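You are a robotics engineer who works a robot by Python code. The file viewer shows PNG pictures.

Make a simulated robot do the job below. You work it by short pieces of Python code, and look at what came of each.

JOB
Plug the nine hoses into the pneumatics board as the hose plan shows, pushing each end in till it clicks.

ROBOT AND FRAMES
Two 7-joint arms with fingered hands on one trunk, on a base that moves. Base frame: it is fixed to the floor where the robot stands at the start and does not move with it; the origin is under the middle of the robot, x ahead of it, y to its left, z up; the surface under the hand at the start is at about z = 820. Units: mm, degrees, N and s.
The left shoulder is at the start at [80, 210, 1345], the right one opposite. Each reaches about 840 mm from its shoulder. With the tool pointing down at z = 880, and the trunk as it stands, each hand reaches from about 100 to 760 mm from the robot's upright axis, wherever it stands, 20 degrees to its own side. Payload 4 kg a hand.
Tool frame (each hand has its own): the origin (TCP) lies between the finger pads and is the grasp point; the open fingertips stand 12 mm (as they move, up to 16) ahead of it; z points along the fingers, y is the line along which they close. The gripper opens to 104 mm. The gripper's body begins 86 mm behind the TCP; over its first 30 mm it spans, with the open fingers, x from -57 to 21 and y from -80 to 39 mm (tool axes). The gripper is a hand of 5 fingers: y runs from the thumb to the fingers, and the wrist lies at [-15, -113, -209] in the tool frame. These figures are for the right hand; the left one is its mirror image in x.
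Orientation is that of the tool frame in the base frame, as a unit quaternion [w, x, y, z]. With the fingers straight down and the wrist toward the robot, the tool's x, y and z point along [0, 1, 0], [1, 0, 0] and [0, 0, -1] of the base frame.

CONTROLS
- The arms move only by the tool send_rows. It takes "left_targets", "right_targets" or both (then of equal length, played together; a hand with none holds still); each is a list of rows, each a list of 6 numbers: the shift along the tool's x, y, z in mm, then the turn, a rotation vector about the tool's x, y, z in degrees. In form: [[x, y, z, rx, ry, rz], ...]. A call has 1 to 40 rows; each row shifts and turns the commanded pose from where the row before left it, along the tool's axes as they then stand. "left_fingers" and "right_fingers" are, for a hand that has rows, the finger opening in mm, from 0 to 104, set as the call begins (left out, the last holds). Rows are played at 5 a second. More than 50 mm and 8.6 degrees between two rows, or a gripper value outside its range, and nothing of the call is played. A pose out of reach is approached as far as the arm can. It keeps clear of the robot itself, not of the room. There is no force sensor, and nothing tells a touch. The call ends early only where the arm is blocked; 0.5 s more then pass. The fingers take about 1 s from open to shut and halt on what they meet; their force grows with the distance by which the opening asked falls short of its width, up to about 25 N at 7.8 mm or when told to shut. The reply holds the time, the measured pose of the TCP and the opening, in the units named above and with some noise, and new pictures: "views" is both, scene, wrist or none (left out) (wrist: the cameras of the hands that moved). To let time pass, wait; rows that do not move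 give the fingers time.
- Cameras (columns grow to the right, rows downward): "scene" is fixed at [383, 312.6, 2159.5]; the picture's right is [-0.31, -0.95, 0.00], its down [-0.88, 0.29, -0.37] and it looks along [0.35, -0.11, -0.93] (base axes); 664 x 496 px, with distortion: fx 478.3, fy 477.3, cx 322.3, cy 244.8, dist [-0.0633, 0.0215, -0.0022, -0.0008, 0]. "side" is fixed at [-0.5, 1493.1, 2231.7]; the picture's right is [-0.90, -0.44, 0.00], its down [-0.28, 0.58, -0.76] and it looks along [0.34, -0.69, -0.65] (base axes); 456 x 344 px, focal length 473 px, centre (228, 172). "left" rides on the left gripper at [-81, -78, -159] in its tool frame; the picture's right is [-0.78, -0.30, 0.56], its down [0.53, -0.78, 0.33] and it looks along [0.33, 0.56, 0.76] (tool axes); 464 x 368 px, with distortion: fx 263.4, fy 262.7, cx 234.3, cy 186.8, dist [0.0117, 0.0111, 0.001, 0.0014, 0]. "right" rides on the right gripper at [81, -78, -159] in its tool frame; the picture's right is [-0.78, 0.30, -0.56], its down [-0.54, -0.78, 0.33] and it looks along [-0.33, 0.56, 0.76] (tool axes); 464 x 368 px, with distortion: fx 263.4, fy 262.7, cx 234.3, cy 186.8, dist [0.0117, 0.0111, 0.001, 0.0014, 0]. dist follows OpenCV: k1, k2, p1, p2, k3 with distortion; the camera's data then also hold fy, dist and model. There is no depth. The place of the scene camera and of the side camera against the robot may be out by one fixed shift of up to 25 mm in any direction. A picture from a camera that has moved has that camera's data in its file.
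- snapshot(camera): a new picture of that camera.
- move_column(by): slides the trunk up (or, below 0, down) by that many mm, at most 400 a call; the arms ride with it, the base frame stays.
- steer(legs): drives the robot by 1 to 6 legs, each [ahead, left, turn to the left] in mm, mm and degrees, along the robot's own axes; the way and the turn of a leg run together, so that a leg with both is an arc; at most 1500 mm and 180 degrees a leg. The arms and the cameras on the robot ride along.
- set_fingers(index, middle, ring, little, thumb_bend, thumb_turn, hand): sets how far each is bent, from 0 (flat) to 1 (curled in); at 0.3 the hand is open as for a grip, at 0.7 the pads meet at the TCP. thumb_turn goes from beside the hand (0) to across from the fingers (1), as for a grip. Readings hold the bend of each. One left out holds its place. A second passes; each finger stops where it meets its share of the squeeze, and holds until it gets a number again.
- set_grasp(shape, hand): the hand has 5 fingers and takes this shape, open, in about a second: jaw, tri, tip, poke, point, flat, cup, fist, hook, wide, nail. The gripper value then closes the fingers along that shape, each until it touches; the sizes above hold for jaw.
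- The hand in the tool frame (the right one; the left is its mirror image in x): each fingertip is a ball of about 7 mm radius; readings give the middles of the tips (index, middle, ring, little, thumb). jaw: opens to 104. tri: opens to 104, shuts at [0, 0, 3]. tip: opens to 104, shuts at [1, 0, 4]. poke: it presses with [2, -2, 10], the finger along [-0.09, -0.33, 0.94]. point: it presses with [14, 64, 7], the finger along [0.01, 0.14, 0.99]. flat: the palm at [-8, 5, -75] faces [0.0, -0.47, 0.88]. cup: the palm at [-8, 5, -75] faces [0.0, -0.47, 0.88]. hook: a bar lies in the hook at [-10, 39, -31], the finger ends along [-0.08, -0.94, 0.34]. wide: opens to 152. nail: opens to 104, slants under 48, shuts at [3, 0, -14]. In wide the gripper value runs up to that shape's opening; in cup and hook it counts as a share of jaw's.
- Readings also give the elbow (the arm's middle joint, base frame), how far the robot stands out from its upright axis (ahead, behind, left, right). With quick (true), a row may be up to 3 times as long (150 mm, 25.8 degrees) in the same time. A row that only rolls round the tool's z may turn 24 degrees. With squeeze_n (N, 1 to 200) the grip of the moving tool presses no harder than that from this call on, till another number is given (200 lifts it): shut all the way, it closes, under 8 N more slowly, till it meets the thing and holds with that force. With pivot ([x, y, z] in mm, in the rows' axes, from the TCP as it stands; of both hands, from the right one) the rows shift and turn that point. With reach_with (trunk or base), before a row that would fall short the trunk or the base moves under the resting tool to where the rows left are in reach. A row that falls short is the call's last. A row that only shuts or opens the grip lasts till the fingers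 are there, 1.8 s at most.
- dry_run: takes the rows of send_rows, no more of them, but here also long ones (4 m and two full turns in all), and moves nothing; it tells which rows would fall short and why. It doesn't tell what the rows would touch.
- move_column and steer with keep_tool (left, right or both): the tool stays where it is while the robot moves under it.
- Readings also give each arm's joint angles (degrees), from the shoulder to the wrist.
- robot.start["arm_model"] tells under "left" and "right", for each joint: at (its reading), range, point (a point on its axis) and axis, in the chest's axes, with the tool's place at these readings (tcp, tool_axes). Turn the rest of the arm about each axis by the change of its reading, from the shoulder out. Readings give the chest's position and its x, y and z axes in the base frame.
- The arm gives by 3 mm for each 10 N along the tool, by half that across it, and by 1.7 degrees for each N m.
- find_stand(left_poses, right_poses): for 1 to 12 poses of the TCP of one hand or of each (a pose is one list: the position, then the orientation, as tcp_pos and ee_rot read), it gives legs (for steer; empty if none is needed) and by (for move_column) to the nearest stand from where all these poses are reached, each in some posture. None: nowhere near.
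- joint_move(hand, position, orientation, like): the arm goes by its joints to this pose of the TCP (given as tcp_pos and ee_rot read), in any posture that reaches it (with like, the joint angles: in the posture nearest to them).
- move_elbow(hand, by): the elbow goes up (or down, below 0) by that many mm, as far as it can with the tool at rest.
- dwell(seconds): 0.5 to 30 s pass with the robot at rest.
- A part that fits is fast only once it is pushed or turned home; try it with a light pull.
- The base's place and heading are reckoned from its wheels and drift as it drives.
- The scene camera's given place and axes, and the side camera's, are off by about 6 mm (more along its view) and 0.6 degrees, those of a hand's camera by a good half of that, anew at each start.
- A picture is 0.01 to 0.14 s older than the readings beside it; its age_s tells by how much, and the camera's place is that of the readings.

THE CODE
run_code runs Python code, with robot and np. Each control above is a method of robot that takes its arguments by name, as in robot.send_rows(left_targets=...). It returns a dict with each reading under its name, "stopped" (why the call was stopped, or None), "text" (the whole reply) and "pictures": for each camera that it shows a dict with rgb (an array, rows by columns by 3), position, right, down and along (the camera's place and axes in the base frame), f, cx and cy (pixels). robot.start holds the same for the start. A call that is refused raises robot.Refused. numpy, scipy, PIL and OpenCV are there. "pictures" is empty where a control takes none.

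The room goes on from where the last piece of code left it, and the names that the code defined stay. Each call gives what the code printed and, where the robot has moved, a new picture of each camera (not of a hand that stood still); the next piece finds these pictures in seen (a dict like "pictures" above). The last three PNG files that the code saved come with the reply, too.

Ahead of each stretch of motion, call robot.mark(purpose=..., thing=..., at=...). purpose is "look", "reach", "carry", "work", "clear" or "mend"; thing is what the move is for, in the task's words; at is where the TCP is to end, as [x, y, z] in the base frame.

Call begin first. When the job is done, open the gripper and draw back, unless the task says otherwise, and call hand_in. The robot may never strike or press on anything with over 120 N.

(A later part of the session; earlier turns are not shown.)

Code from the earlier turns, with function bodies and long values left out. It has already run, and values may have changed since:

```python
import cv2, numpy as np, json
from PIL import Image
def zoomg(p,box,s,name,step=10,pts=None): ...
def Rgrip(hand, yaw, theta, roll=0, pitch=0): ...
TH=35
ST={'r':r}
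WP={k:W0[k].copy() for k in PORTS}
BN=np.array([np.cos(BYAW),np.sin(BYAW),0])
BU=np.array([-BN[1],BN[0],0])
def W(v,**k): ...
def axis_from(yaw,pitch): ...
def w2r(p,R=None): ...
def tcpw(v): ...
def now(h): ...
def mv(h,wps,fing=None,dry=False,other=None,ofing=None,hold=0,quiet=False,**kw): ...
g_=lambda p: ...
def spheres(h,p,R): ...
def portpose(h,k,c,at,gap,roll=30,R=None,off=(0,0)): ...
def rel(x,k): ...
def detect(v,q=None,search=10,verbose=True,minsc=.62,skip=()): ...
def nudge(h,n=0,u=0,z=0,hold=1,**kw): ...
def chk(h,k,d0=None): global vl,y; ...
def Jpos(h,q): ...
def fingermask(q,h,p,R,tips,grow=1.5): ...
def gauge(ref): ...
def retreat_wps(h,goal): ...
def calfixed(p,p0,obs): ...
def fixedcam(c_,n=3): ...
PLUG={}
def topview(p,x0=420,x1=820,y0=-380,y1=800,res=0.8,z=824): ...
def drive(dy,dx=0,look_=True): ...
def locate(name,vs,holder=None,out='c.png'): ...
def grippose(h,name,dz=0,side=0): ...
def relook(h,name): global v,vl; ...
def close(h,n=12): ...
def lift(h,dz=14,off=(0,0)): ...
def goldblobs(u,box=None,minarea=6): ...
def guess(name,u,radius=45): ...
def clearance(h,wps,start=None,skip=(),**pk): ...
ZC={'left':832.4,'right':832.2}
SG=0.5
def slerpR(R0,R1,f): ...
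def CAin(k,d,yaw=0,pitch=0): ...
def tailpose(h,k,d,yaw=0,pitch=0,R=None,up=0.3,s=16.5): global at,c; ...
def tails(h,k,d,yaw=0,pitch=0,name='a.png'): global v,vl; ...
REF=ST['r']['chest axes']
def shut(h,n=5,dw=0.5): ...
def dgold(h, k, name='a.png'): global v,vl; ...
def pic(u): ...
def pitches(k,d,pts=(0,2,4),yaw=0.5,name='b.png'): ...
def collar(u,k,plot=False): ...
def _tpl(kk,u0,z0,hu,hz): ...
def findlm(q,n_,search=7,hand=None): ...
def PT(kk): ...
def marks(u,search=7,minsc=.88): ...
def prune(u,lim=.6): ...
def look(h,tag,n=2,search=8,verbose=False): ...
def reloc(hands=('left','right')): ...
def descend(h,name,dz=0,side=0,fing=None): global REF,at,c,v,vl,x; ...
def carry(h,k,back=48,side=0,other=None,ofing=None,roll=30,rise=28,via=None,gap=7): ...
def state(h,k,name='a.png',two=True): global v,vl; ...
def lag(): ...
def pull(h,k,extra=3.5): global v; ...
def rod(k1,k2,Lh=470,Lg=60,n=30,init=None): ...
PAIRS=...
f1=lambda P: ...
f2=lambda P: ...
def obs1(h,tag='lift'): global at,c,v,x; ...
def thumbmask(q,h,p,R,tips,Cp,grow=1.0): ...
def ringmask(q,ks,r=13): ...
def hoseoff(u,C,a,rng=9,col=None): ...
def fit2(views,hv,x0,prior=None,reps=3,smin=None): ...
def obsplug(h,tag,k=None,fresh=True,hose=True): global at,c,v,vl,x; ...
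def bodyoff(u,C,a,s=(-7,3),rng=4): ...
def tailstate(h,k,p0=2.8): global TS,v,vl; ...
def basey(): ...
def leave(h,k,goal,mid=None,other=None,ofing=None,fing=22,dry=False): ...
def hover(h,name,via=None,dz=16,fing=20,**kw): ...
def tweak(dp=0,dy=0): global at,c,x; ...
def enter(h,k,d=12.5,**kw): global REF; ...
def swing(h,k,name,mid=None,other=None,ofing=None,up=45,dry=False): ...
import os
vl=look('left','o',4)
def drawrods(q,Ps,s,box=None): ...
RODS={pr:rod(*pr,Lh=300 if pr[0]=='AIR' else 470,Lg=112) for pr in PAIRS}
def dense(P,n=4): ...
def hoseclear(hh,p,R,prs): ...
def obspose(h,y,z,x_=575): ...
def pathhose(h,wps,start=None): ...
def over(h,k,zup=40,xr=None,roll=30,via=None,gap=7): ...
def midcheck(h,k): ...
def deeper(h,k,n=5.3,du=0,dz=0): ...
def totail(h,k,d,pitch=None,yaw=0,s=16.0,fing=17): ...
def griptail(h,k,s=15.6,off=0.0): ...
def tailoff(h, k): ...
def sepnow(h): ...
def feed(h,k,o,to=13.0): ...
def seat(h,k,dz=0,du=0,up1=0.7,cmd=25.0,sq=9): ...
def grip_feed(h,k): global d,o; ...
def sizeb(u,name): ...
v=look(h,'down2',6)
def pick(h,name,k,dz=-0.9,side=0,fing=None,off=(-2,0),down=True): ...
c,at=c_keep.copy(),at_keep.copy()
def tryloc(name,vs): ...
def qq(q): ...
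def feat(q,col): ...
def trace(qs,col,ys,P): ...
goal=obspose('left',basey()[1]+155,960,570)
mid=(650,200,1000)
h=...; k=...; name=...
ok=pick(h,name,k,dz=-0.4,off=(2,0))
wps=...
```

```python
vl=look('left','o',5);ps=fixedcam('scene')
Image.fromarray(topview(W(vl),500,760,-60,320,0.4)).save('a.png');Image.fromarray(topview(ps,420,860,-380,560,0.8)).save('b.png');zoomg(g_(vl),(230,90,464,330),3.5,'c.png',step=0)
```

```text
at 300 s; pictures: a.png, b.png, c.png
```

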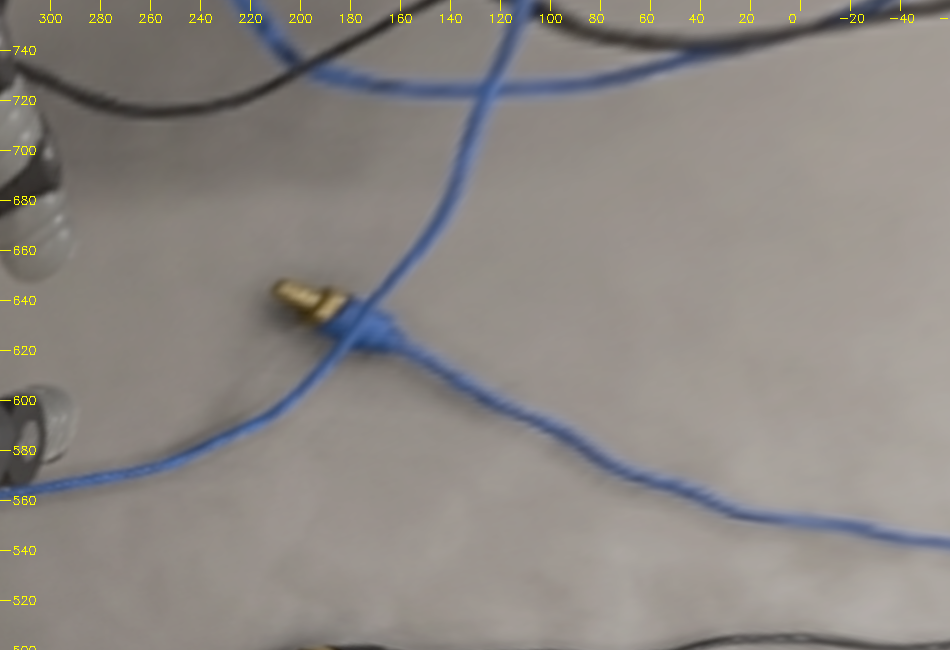

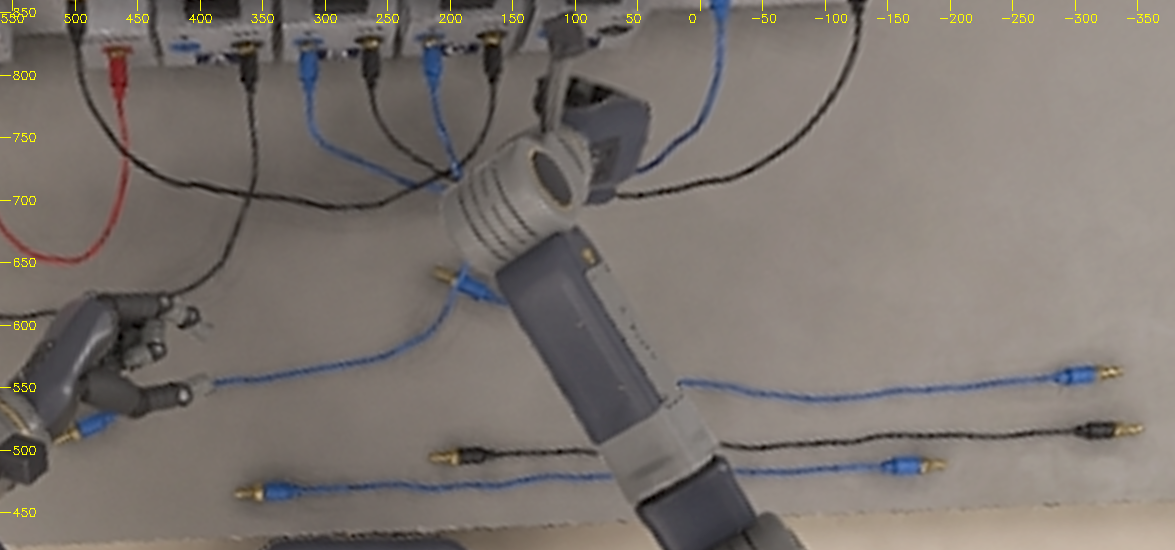

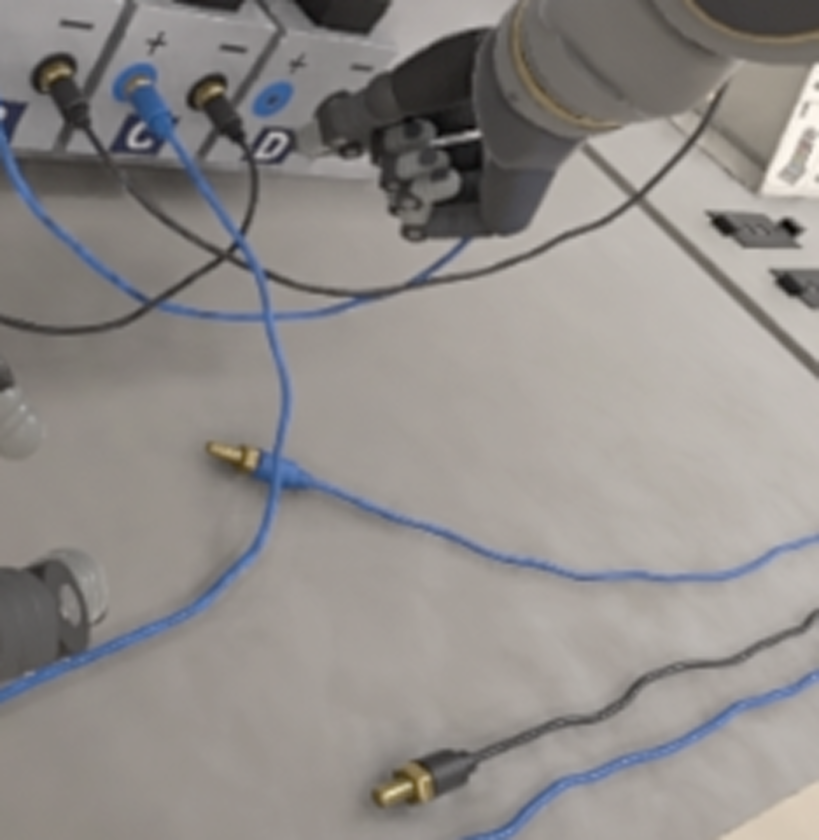

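```python
PLUG['L7']=np.array([628,181,827,60.]);PLUG['L6']=np.array([520,485,827,120.]);locate('L6',[vl],out=None) if 0 else None
h='right';name='L6';k='EJ+';COL='blue';BY=665;dy=BY-basey()[1]
p,R=grippose(h,name,0);goal=(p+[0,-dy-15,100],R);p0,R0=now(h)
wps=[(p0+[-14,0,22],R0),(np.array([680,112,975.]),slerpR(R0,R,.2)),(np.array([580,85,965.]),slerpR(R0,R,.65)),goal]
pathhose(h,wps);cl=clearance(h,wps);d_=mv(h,wps,dry=True)
if 'every row' in d_['text']:
    robot.mark(purpose='mend',thing='back away from valve D + after the plug slipped',at=[float(t) for t in w2r(goal[0])]);mv(h,wps,fing=19)
    robot.mark(purpose='reach',thing='free end of the blue hose of valve C +',at=[float(t) for t in w2r(p)])
    vs=drive(BY-basey()[1],dx=200-basey()[0]);tryloc(name,vs);x=hover(h,name,fing=19)
```

```text
right hose clearance along path [16, 18, 23, 28, 36, 44, 52, 61, 68, 74, 78, 82, 87, 91, 94, 95, 96, 96, 97]
clear: board (34.3, 0, 4) table 84 other hand 194 plugs (21.8, 'C-', 0, 4)
19 rows: every row is in reach
19 rows err [-0.3  1.2  0.7] [ 0.24 -0.04 -0.01]
right t 305.1 pos [508.6  33.4 932.9] w 18.6 tips [0.7, 16.3, 3.6] [-0.2, -18.2, 2.7] q [  16.   -2.   20.   98.   50. -104.  -45.] el [ 239.   44. 1045.]
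base [194.5, 676.4, -1.2] t 307.9
epoch 10 [-6.4  -6.32  1.74] was [-5.11  0.96  1.62] [11, 1] max res 0.10
plug [519.03 486.76 827.02 112.84   0.01] sd [0.12 0.31 0.15 0.44 0.2 ] rms 9.1
L6 moved by [-1.   1.8  0.  -7.2]
clear: board (206.0, 0, 9) table 18 other hand 322 plugs (166.9, 'SUP', 3, 9)
5 rows: every row is in reach
5 rows err [-0.5 -0.4 -0. ] [ 0.05  0.12 -0.05]
right t 309.4 pos [520.7 480.5 848.2] w 18.6 tips [0.7, 16.3, 3.6] [-0.2, -18.2, 2.7] q [ 16.  -7.  18.  86.  51. -86. -51.] el [ 219.  486. 1050.]
FEW LANDMARKS right []
plug [519.86 488.27 826.97 113.35  -0.01] sd [0.07 0.08 0.15 0.26 0.19] rms 7.3
L6 moved by [ 0.8  1.5 -0.1  0.5]
at 309 s; pictures: scene, right, left, side, a.png, c.png
```

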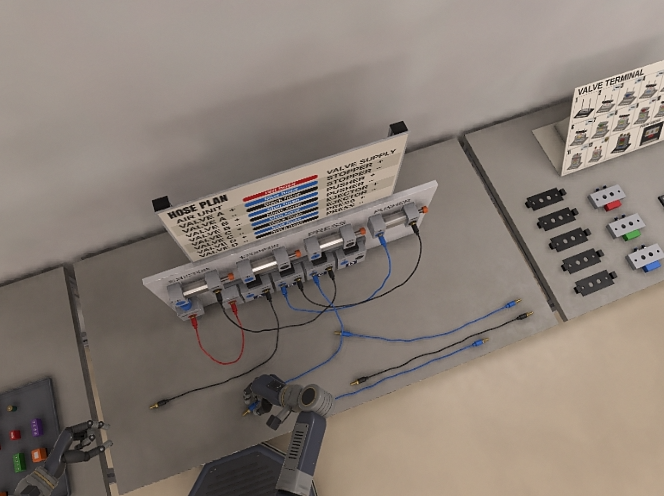

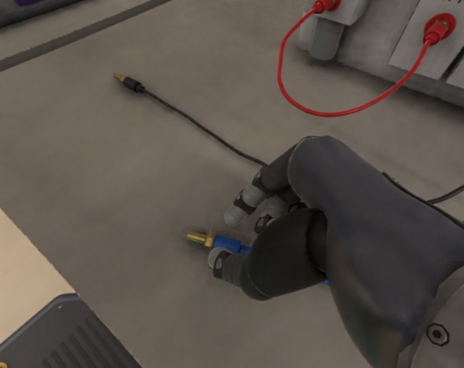

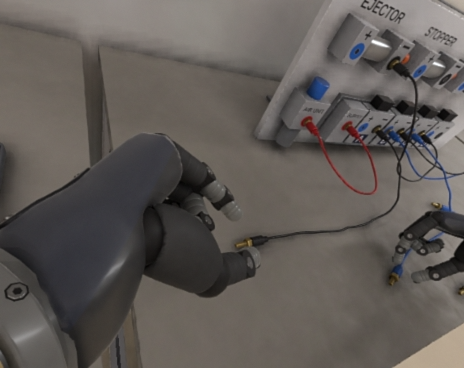

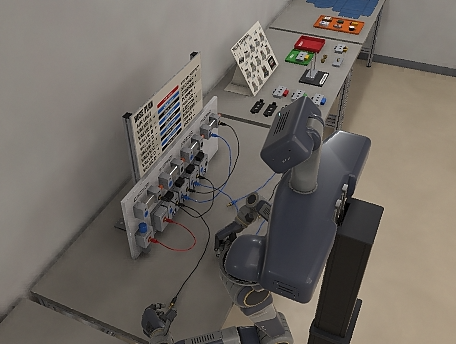

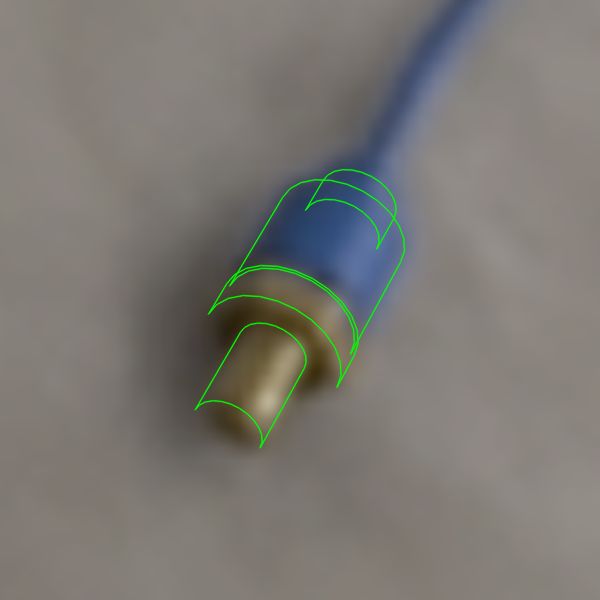

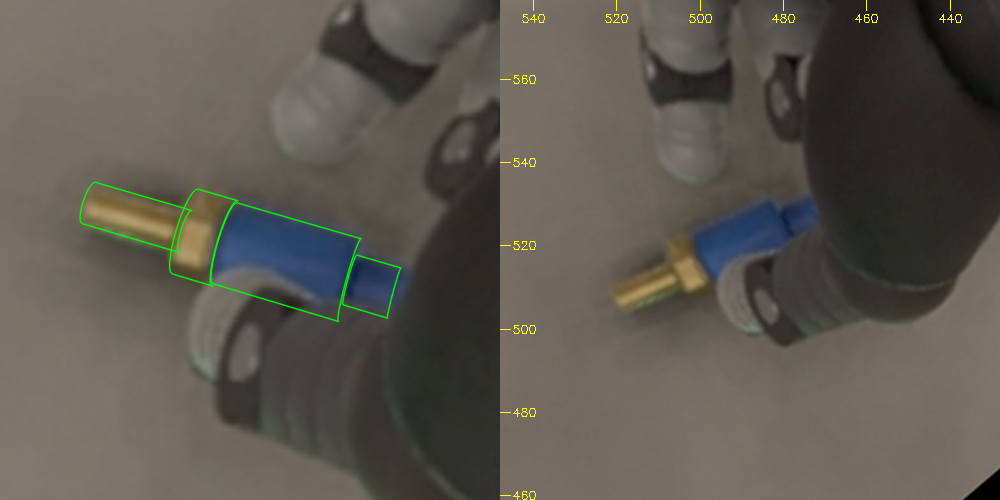

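```python
def pick(h,name,k,dz=-1.2,side=0,fing=None,off=(-2,0),down=True):
    if down: descend(h,name,dz,side,fing)
    m=(v['tips'][0]+v['tips'][4])/2
    zz=(now(h)[0][2]+ST['r'][h+'_tcp_pos'][2])/2;tl=lag()*2.9;print('height',round(zz,1),'touch',round(tl,1))
    if abs((c-m)@at)>2.5 or abs((c-m)[1])>2.8 or zz>835: print('NOT CLOSING');return False
    if tl<1.5: nudge(h,z=-1.2,hold=0,quiet=True);gauge(REF)
    shut(h,5);sep=sepnow(h)
    if sep<22.5: print('BAD GRIP',sep);return False
    robot.mark(purpose='carry',thing=COL+' hose end to '+k,at=[float(t) for t in w2r(WP[k]-BN*45)])
    lift(h,14,off=off);obs1(h);return True
ok=pick(h,name,k,off=(1,0))
if ok:
    c_keep,at_keep=c.copy(),at.copy();obsplug(h,'lift2');c,at=c_keep,at_keep
    p,R=portpose(h,k,c,at,7);p0,R0=now(h)
    wps=[(p0+[4,3,30],slerpR(R0,R,.08)),(np.array([570,515,975.]),slerpR(R0,R,.5)),(p-BN*75+BU*-2+[0,0,4],slerpR(R0,R,.9)),(p-BN*18,R),(p,R)]
    ob=[obspose('left',835,1030,580)];pathhose(h,wps);cl=clearance(h,wps);d_=mv(h,wps,dry=True,other=ob)
```

```text
3 rows err [-2.5 -1.5  0.7] [-0.13 -0.14 -0.11]
right t 310.2 pos [519.6 480.9 831.7] w 19.3 tips [0.7, 16.3, 3.6] [1.7, -17.5, 3.1] q [ 16.  -7.  18.  82.  52. -84. -54.] el [ 221.  489. 1052.]
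tilt x1e4: 2  side 1 [194.7, 677.6, 1345.3]
FEW LANDMARKS right []
tcp [-1.  -1.1  2.6] z 833.6
plug [520.07 487.79 827.03 114.56  -0.02] sd [0.06 0.07 0.14 0.2  0.19] rms 7.2
in hand [-1.4  0.7  7. ] theta 34.8 yaw -1.4 below tips 4.5 ahead -0.1 side 1.3 sep 33.8
height 832.6 touch 2.0
right t 311.5 pos [519.1 481.1 831.3] w 10.6 tips [0.8, 10.6, 4.0] [1.9, -12.9, 2.8] q [ 16.  -7.  18.  82.  51. -84. -54.] el [ 221.  489. 1052.]
[0.66, 0.96, 0.98, 0.99, 0.66, 1.0]
3 rows err [ 0.7 -0.7 -1.8] [ 0.   -0.13 -0.14]
right t 312.5 pos [520.8 480.3 843.5] w 9.6 tips [0.6, 11.5, 3.2] [0.8, -13.2, 2.5] q [ 16.  -7.  18.  85.  51. -85. -52.] el [ 218.  485. 1049.]
FEW LANDMARKS right []
plug [519.18 489.35 840.84 113.69  -0.41] sd [0.11 0.11 0.26 0.32 0.34] rms 7.3
in hand [-0.1 -0.6  4.9] theta 35.2 yaw -0.5 below tips 2.2 ahead 0.6 side 0.2 sep 24.7
FEW LANDMARKS right []
body only: yaw 111.9 pitch 0.4 | hose line: score 0.37 offset 0.2 slope -0.02
in hand [-0.2 -0.4  5.4] theta 34.3 yaw -1.0 below tips 2.7 ahead 0.7 side 0.5 sep 24.7 sd [0.1 0.1 0.1 0.2 0.4]
right hose clearance along path [79, 78, 80, 84, 89, 94, 96, 98, 98, 97, 96, 95, 93, 88, 81, 66, 56, 52]
clear: board (32.3, 17, 4) table 20 other hand 264 plugs (48.7, 'EJ-', 17, 2)
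18 rows: every row is in reach
at 313 s; pictures: scene, right, side, c.png
```

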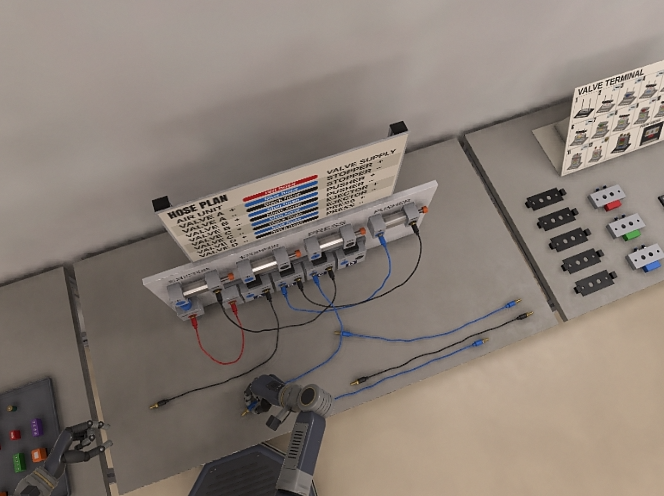

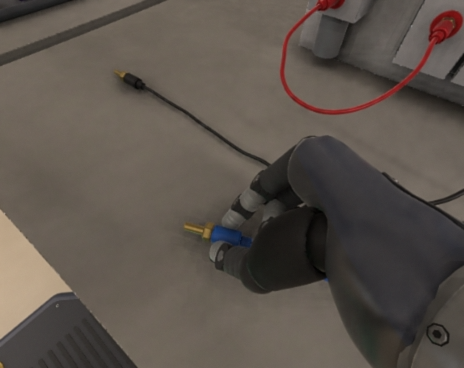

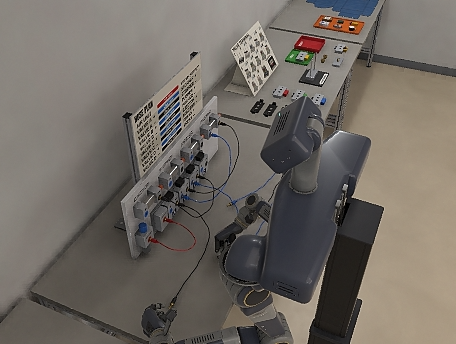

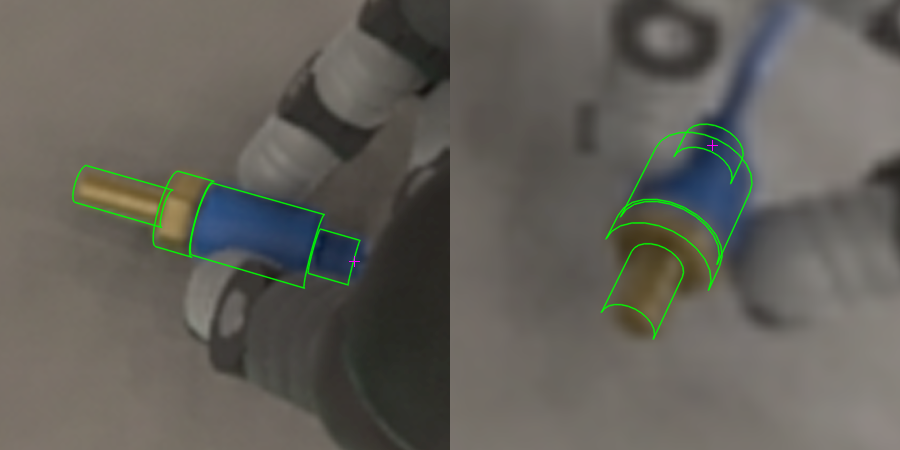

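```python
mv(h,wps,vmm=24,vdeg=6.5,other=ob,squeeze_n=7)
if sepnow(h)>21: obsplug(h,'pre',k);print(np.round(v['dv'],1),len(v['obs']),np.round(vl['dv'],1),len(vl['obs']))
```

```text
21 rows err [ 1.1 -2.1 -0.4] [-0.05  0.18  0.31]
right t 317.8 pos [ 751.2  548.9 1038.5] w 9.5 tips [0.6, 11.5, 3.2] [0.8, -13.2, 2.5] q [  3.  28. -27.  95.  -8. -98. 129.] el [ 393.  446. 1073.]
body only: yaw 2.9 pitch 2.9 | hose line: score 0.47 offset -0.2 slope -0.12
in hand [-0.4 -0.9  4.4] theta 33.7 yaw -4.1 below tips 1.9 ahead -0.0 side -0.1 sep 24.7 sd [0.  0.1 0.1 0.2 0.4]
EJ+ tip: depth -6.0 left 0.0 up 0.8 | yaw 2.9 pitch 2.9
[ 0.8 -0.3  0.6  0.2 -0.   0. ] 5 [ 0.3  0.2 -0.3  0.  -0.   0.1] 6
at 318 s; pictures: scene, right, left, side, c.png
```

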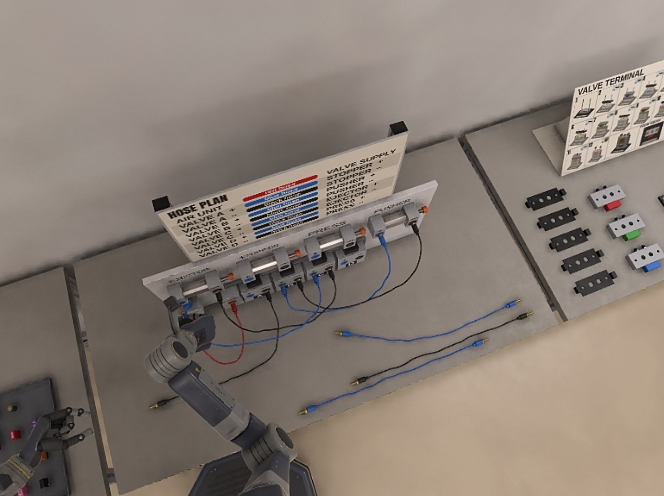

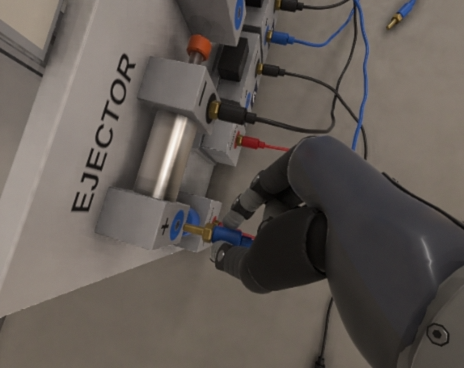

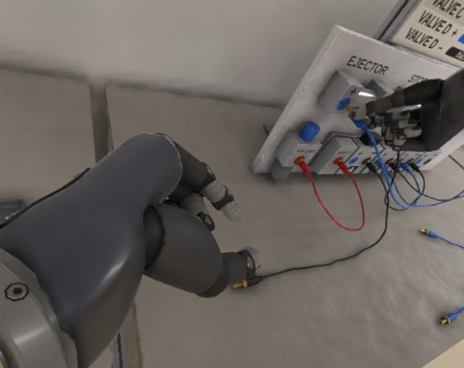

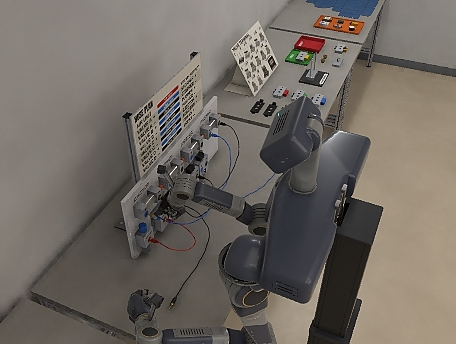

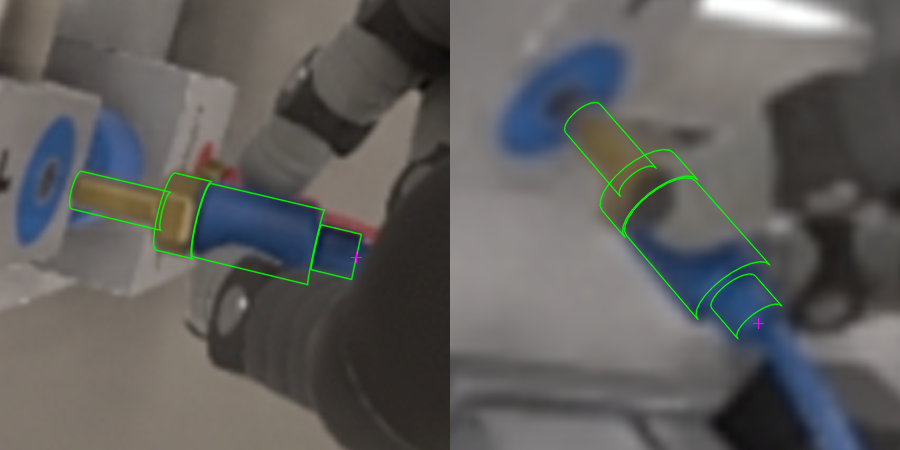

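```python
tweak(0.4);d=enter(h,k,8.8);os.replace('a.png','b.png')
if d>4.8: d=totail(h,k,d,pitch=3.5,yaw=1)
```

```text
6 rows err [-2.5 -1.2  0.4] [-0.2  -0.24 -0.21]
EJ+ depth -0.8 | tips behind centre -9.3 left -2.0 up 1.7 sep 15.0 tilt x1e4: 0  side -1 [196.3, 677.4, 1344.7]
  hose line score 0.01 -> tail up 4.6 (pitch -5.2) slope -0.10
at 320 s; pictures: scene, right, side, b.png
```

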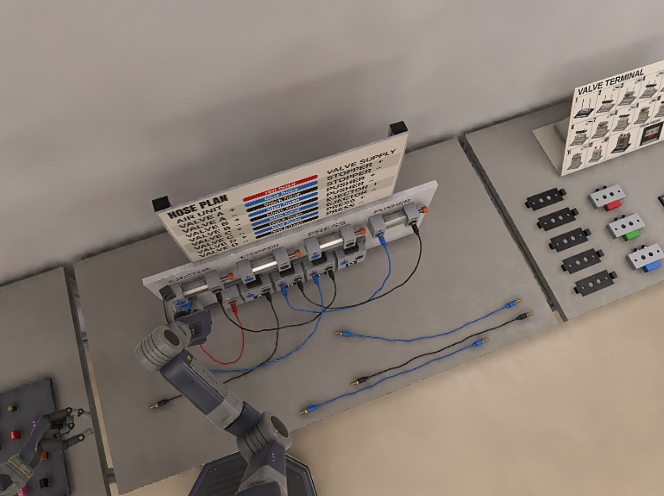

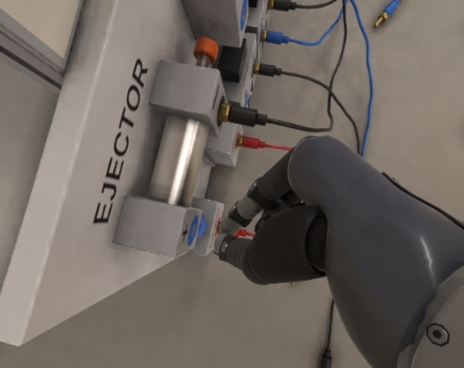

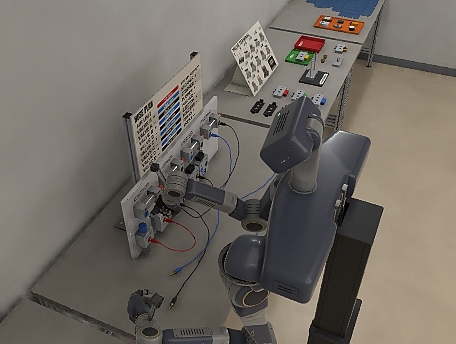

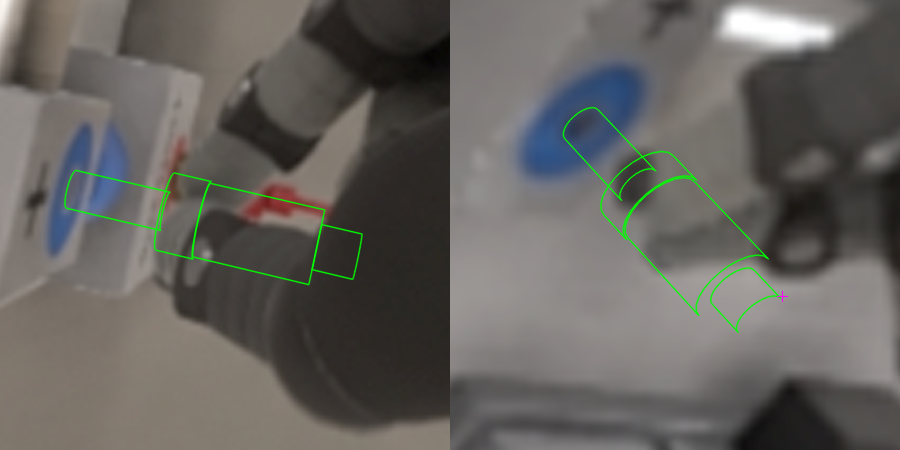

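```python
vl=look('left','o',5);ps=fixedcam('scene')
Image.fromarray(topview(W(vl),540,800,400,800,0.4)).save('a.png');Image.fromarray(topview(ps,420,860,100,820,0.7)).save('b.png')
```

```text
at 320 s; pictures: a.png, b.png
```

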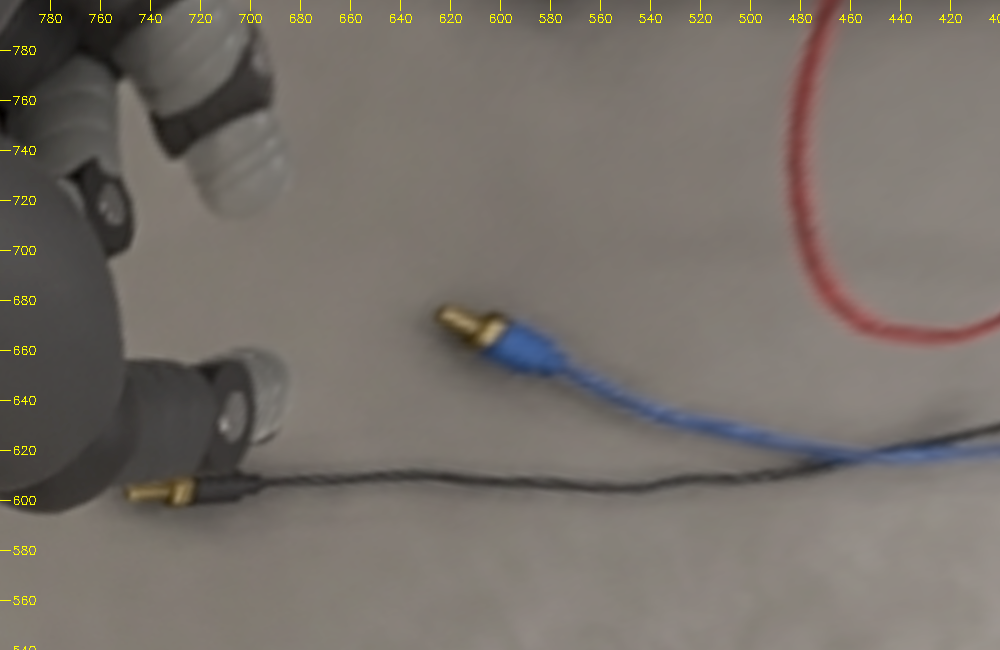

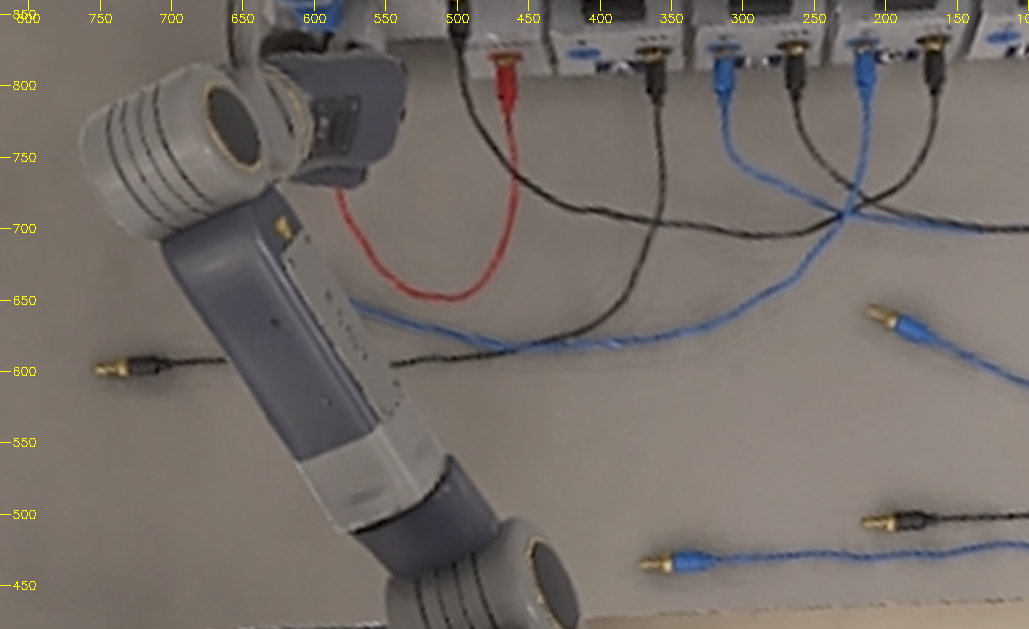

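```python
PROLL=7
def grippose(h,name,dz=0,side=0):
    C=PLUG[name];R=Rgrip(h,C[3],TH,PROLL);a=axis_from(C[3],0);m=np.array([0,-0.6+side,3.8])
    p=C[:3]-SG*a-R@m;p[2]=ZC[h]+dz-(1.3 if PROLL else 0)   # the thumb touches first, and the roll raises it
    return p,R
name='L6';PLUG[name]=np.array([659,594,827,62.]);locate(name,[vl],out=None)
p,R=grippose(h,name,16);p0,R0=now(h)
wps=[(p0+[-25,0,8],R0),(np.array([665,590,1030.]),slerpR(R0,R,.5)),(p+[-12,12,60],R),(p,R)]
pathhose(h,wps);cl=clearance(h,wps);d_=mv(h,wps,dry=True)
X,rad=spheres(h,*grippose(h,name,0));D=np.linalg.norm(X[:,None]-dense(RODS[PAIRS[8]])[None],axis=2)-rad[:,None]-2;print([(int(i),np.round(X[i]).tolist(),round(D[i].min())) for i in np.argsort(D.min(1))[:4]])
Image.fromarray(drawrods(W(vl),[(RODS[PAIRS[8]],(0,255,0))],3,(270,130,420,260))).save('a.png')
```

```text
plug [660.31 597.73 826.96  65.04  -0.  ] sd [0.14 0.2  0.14 0.63 0.2 ] rms 6.6
L6 moved by [ 1.3  3.7 -0.   3. ]
right hose clearance along path [56, 64, 73, 82, 91, 97, 97, 93, 85, 66, 37, 7, -3, -5]
clear: board (24.5, 0, 4) table 15 other hand 196 plugs (48.9, 'EJ-', 0, 2)
14 rows: every row is in reach
[(9, [652.0, 517.0, 874.0], -14), (3, [676.0, 544.0, 897.0], 2), (8, [622.0, 518.0, 893.0], 4), (2, [675.0, 566.0, 863.0], 13)]
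at 320 s; pictures: scene, side, a.png
```

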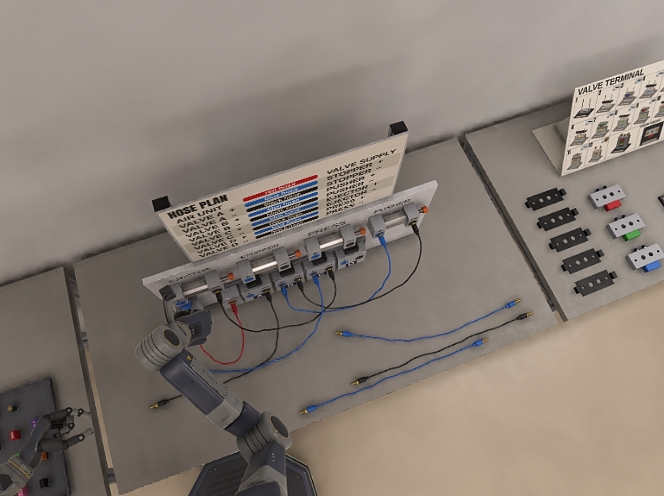

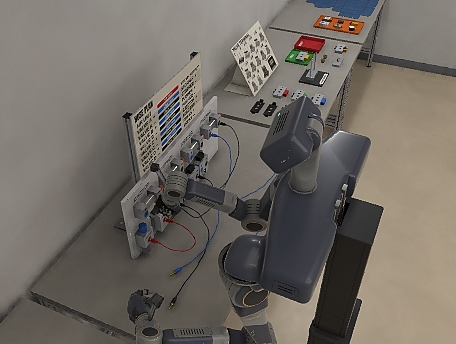

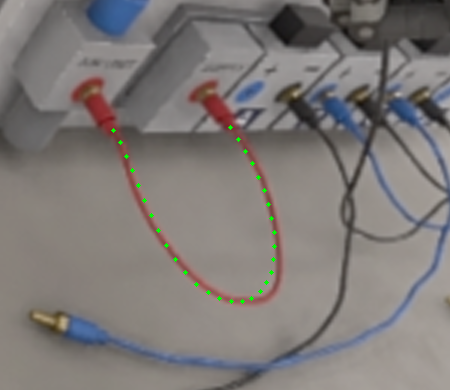

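```python
from PIL import Image
ims=[]
for cam in ['scene','side','left','right']:
    s=robot.snapshot(camera=cam)
    pic=s['pictures'][cam] if 'pictures' in s else s
    ims.append(pic['rgb'])
Image.fromarray(cv2.resize(ims[0],None,fx=2,fy=2,interpolation=cv2.INTER_CUBIC)).save('a.png')
Image.fromarray(cv2.resize(ims[1],None,fx=2.5,fy=2.5,interpolation=cv2.INTER_CUBIC)).save('b.png')
Image.fromarray(cv2.resize(np.hstack(ims[2:]),None,fx=1.6,fy=1.6,interpolation=cv2.INTER_CUBIC)).save('c.png')
```

```text
at 320 s; pictures: a.png, b.png, c.png
```

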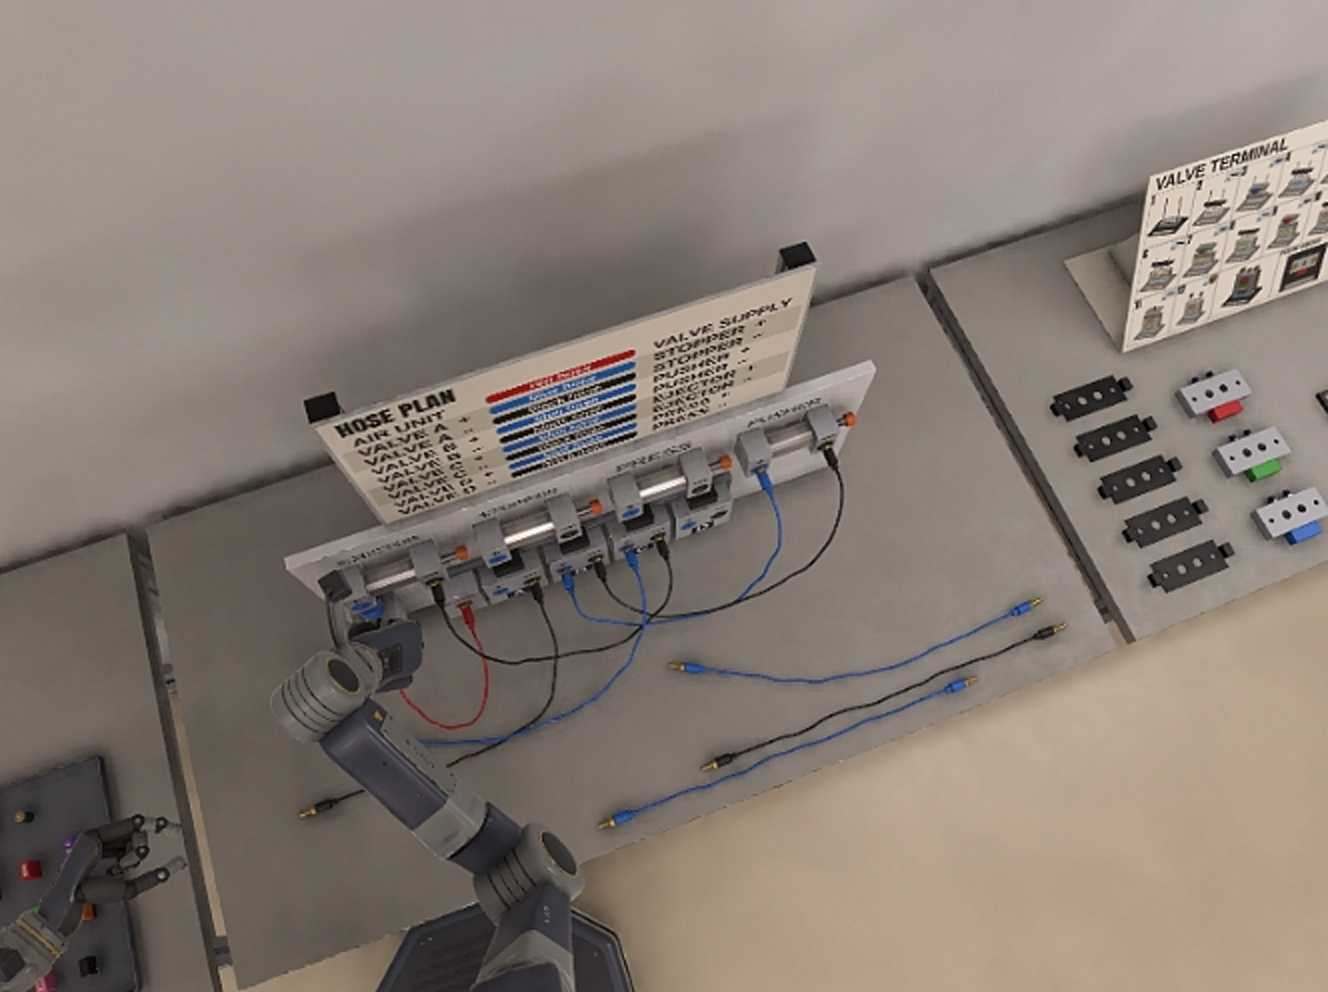

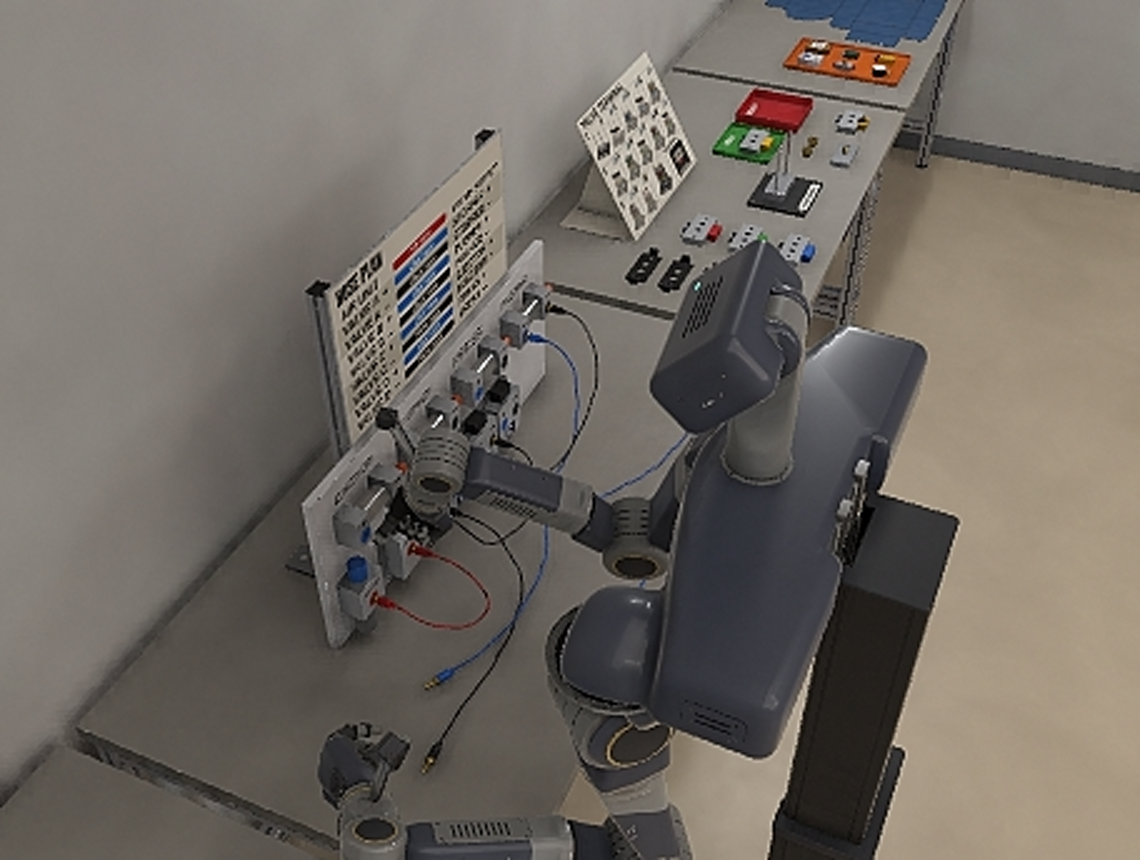

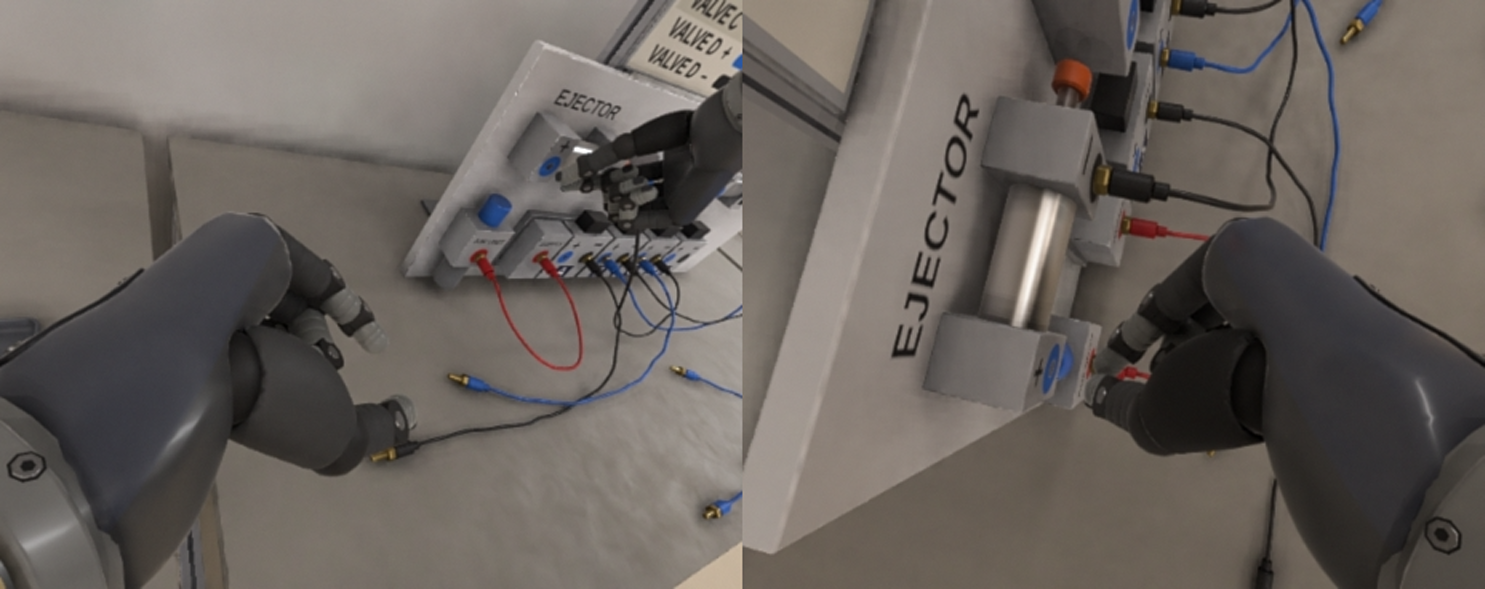

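```python
robot.mark(purpose='mend',thing='blue hose end that fell, for EJECTOR +',at=[float(t) for t in w2r(grippose(h,name)[0])])
mv(h,wps,fing=19,squeeze_n=5)
relook(h,name)
```

```text
14 rows err [-0.5 -0.1 -1.3] [0.18 0.37 0.03]
right t 322.9 pos [663.5 586.9 845.6] w 19.2 tips [0.7, 15.9, 3.7] [-0.3, -18.3, 2.5] q [ 17.  -5. -25.  86.   6. -38.  44.] el [ 224.  470. 1048.]
FEW LANDMARKS right []
plug [659.3  598.58 827.02  65.19   0.  ] sd [0.07 0.04 0.15 0.22 0.19] rms 7.4
L6 moved by [-1.   0.9  0.1  0.1]
at 323 s; pictures: scene, right, side, c.png
```

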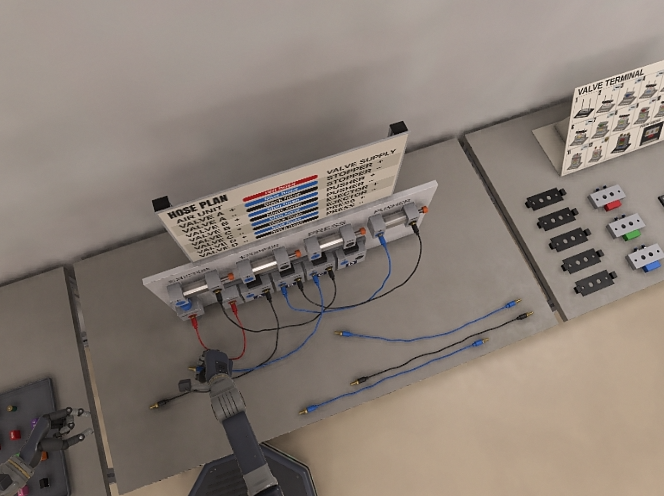

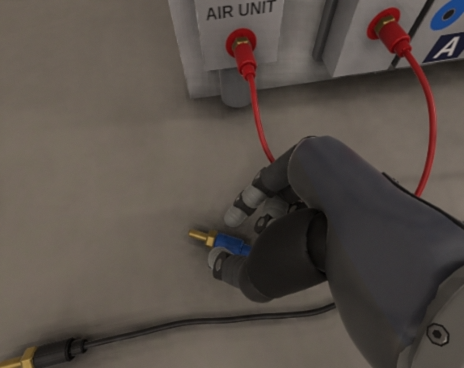

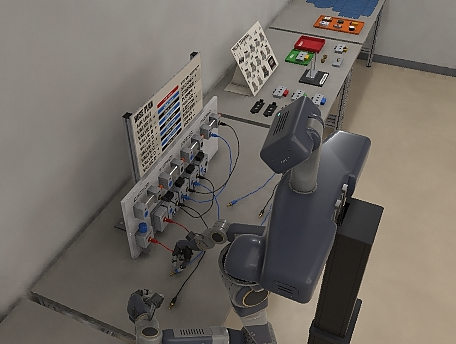

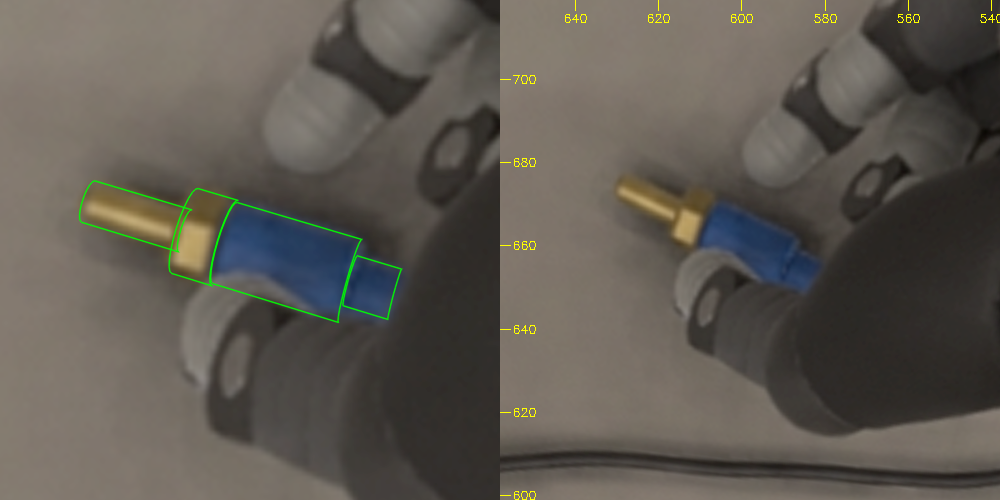

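```python
descend(h,name,-1.2)
pw,Rw=tcpw(v)
for i in (0,4): print(i,np.round(pw+Rw@v['tips'][i],1))
m=(v['tips'][0]+v['tips'][4])/2
print('along',(c-m)@at,'side',(c-m)[1],'touch',lag()*2.9)
```

```text
3 rows err [ 1.  -1.6  3.5] [-0.06 -0.73 -0.31]
right t 324.1 pos [663.9 586.2 833.2] w 20.6 tips [1.5, 14.3, 4.5] [-0.3, -18.3, 2.5] q [ 17.  -5. -25.  83.   6. -34.  43.] el [ 222.  474. 1048.]
tilt x1e4: 5  side -1 [195.4, 677.1, 1345.4]
FEW LANDMARKS right []
tcp [ 1.7 -0.7  2.4] z 832.1
plug [659.57 598.85 826.94  65.07   0.07] sd [0.07 0.03 0.14 0.17 0.19] rms 8.2
in hand [-0.8 -2.1  6.2] theta 35.2 yaw -0.1 below tips 3.0 ahead 0.4 side -0.1 sep 32.6
0 [675.  592.6 827.8]
4 [644.6 603.9 831.9]
along 0.42043388020793987 side -0.12469982121397027 touch 5.0
at 324 s; pictures: scene, right, side, c.png
```

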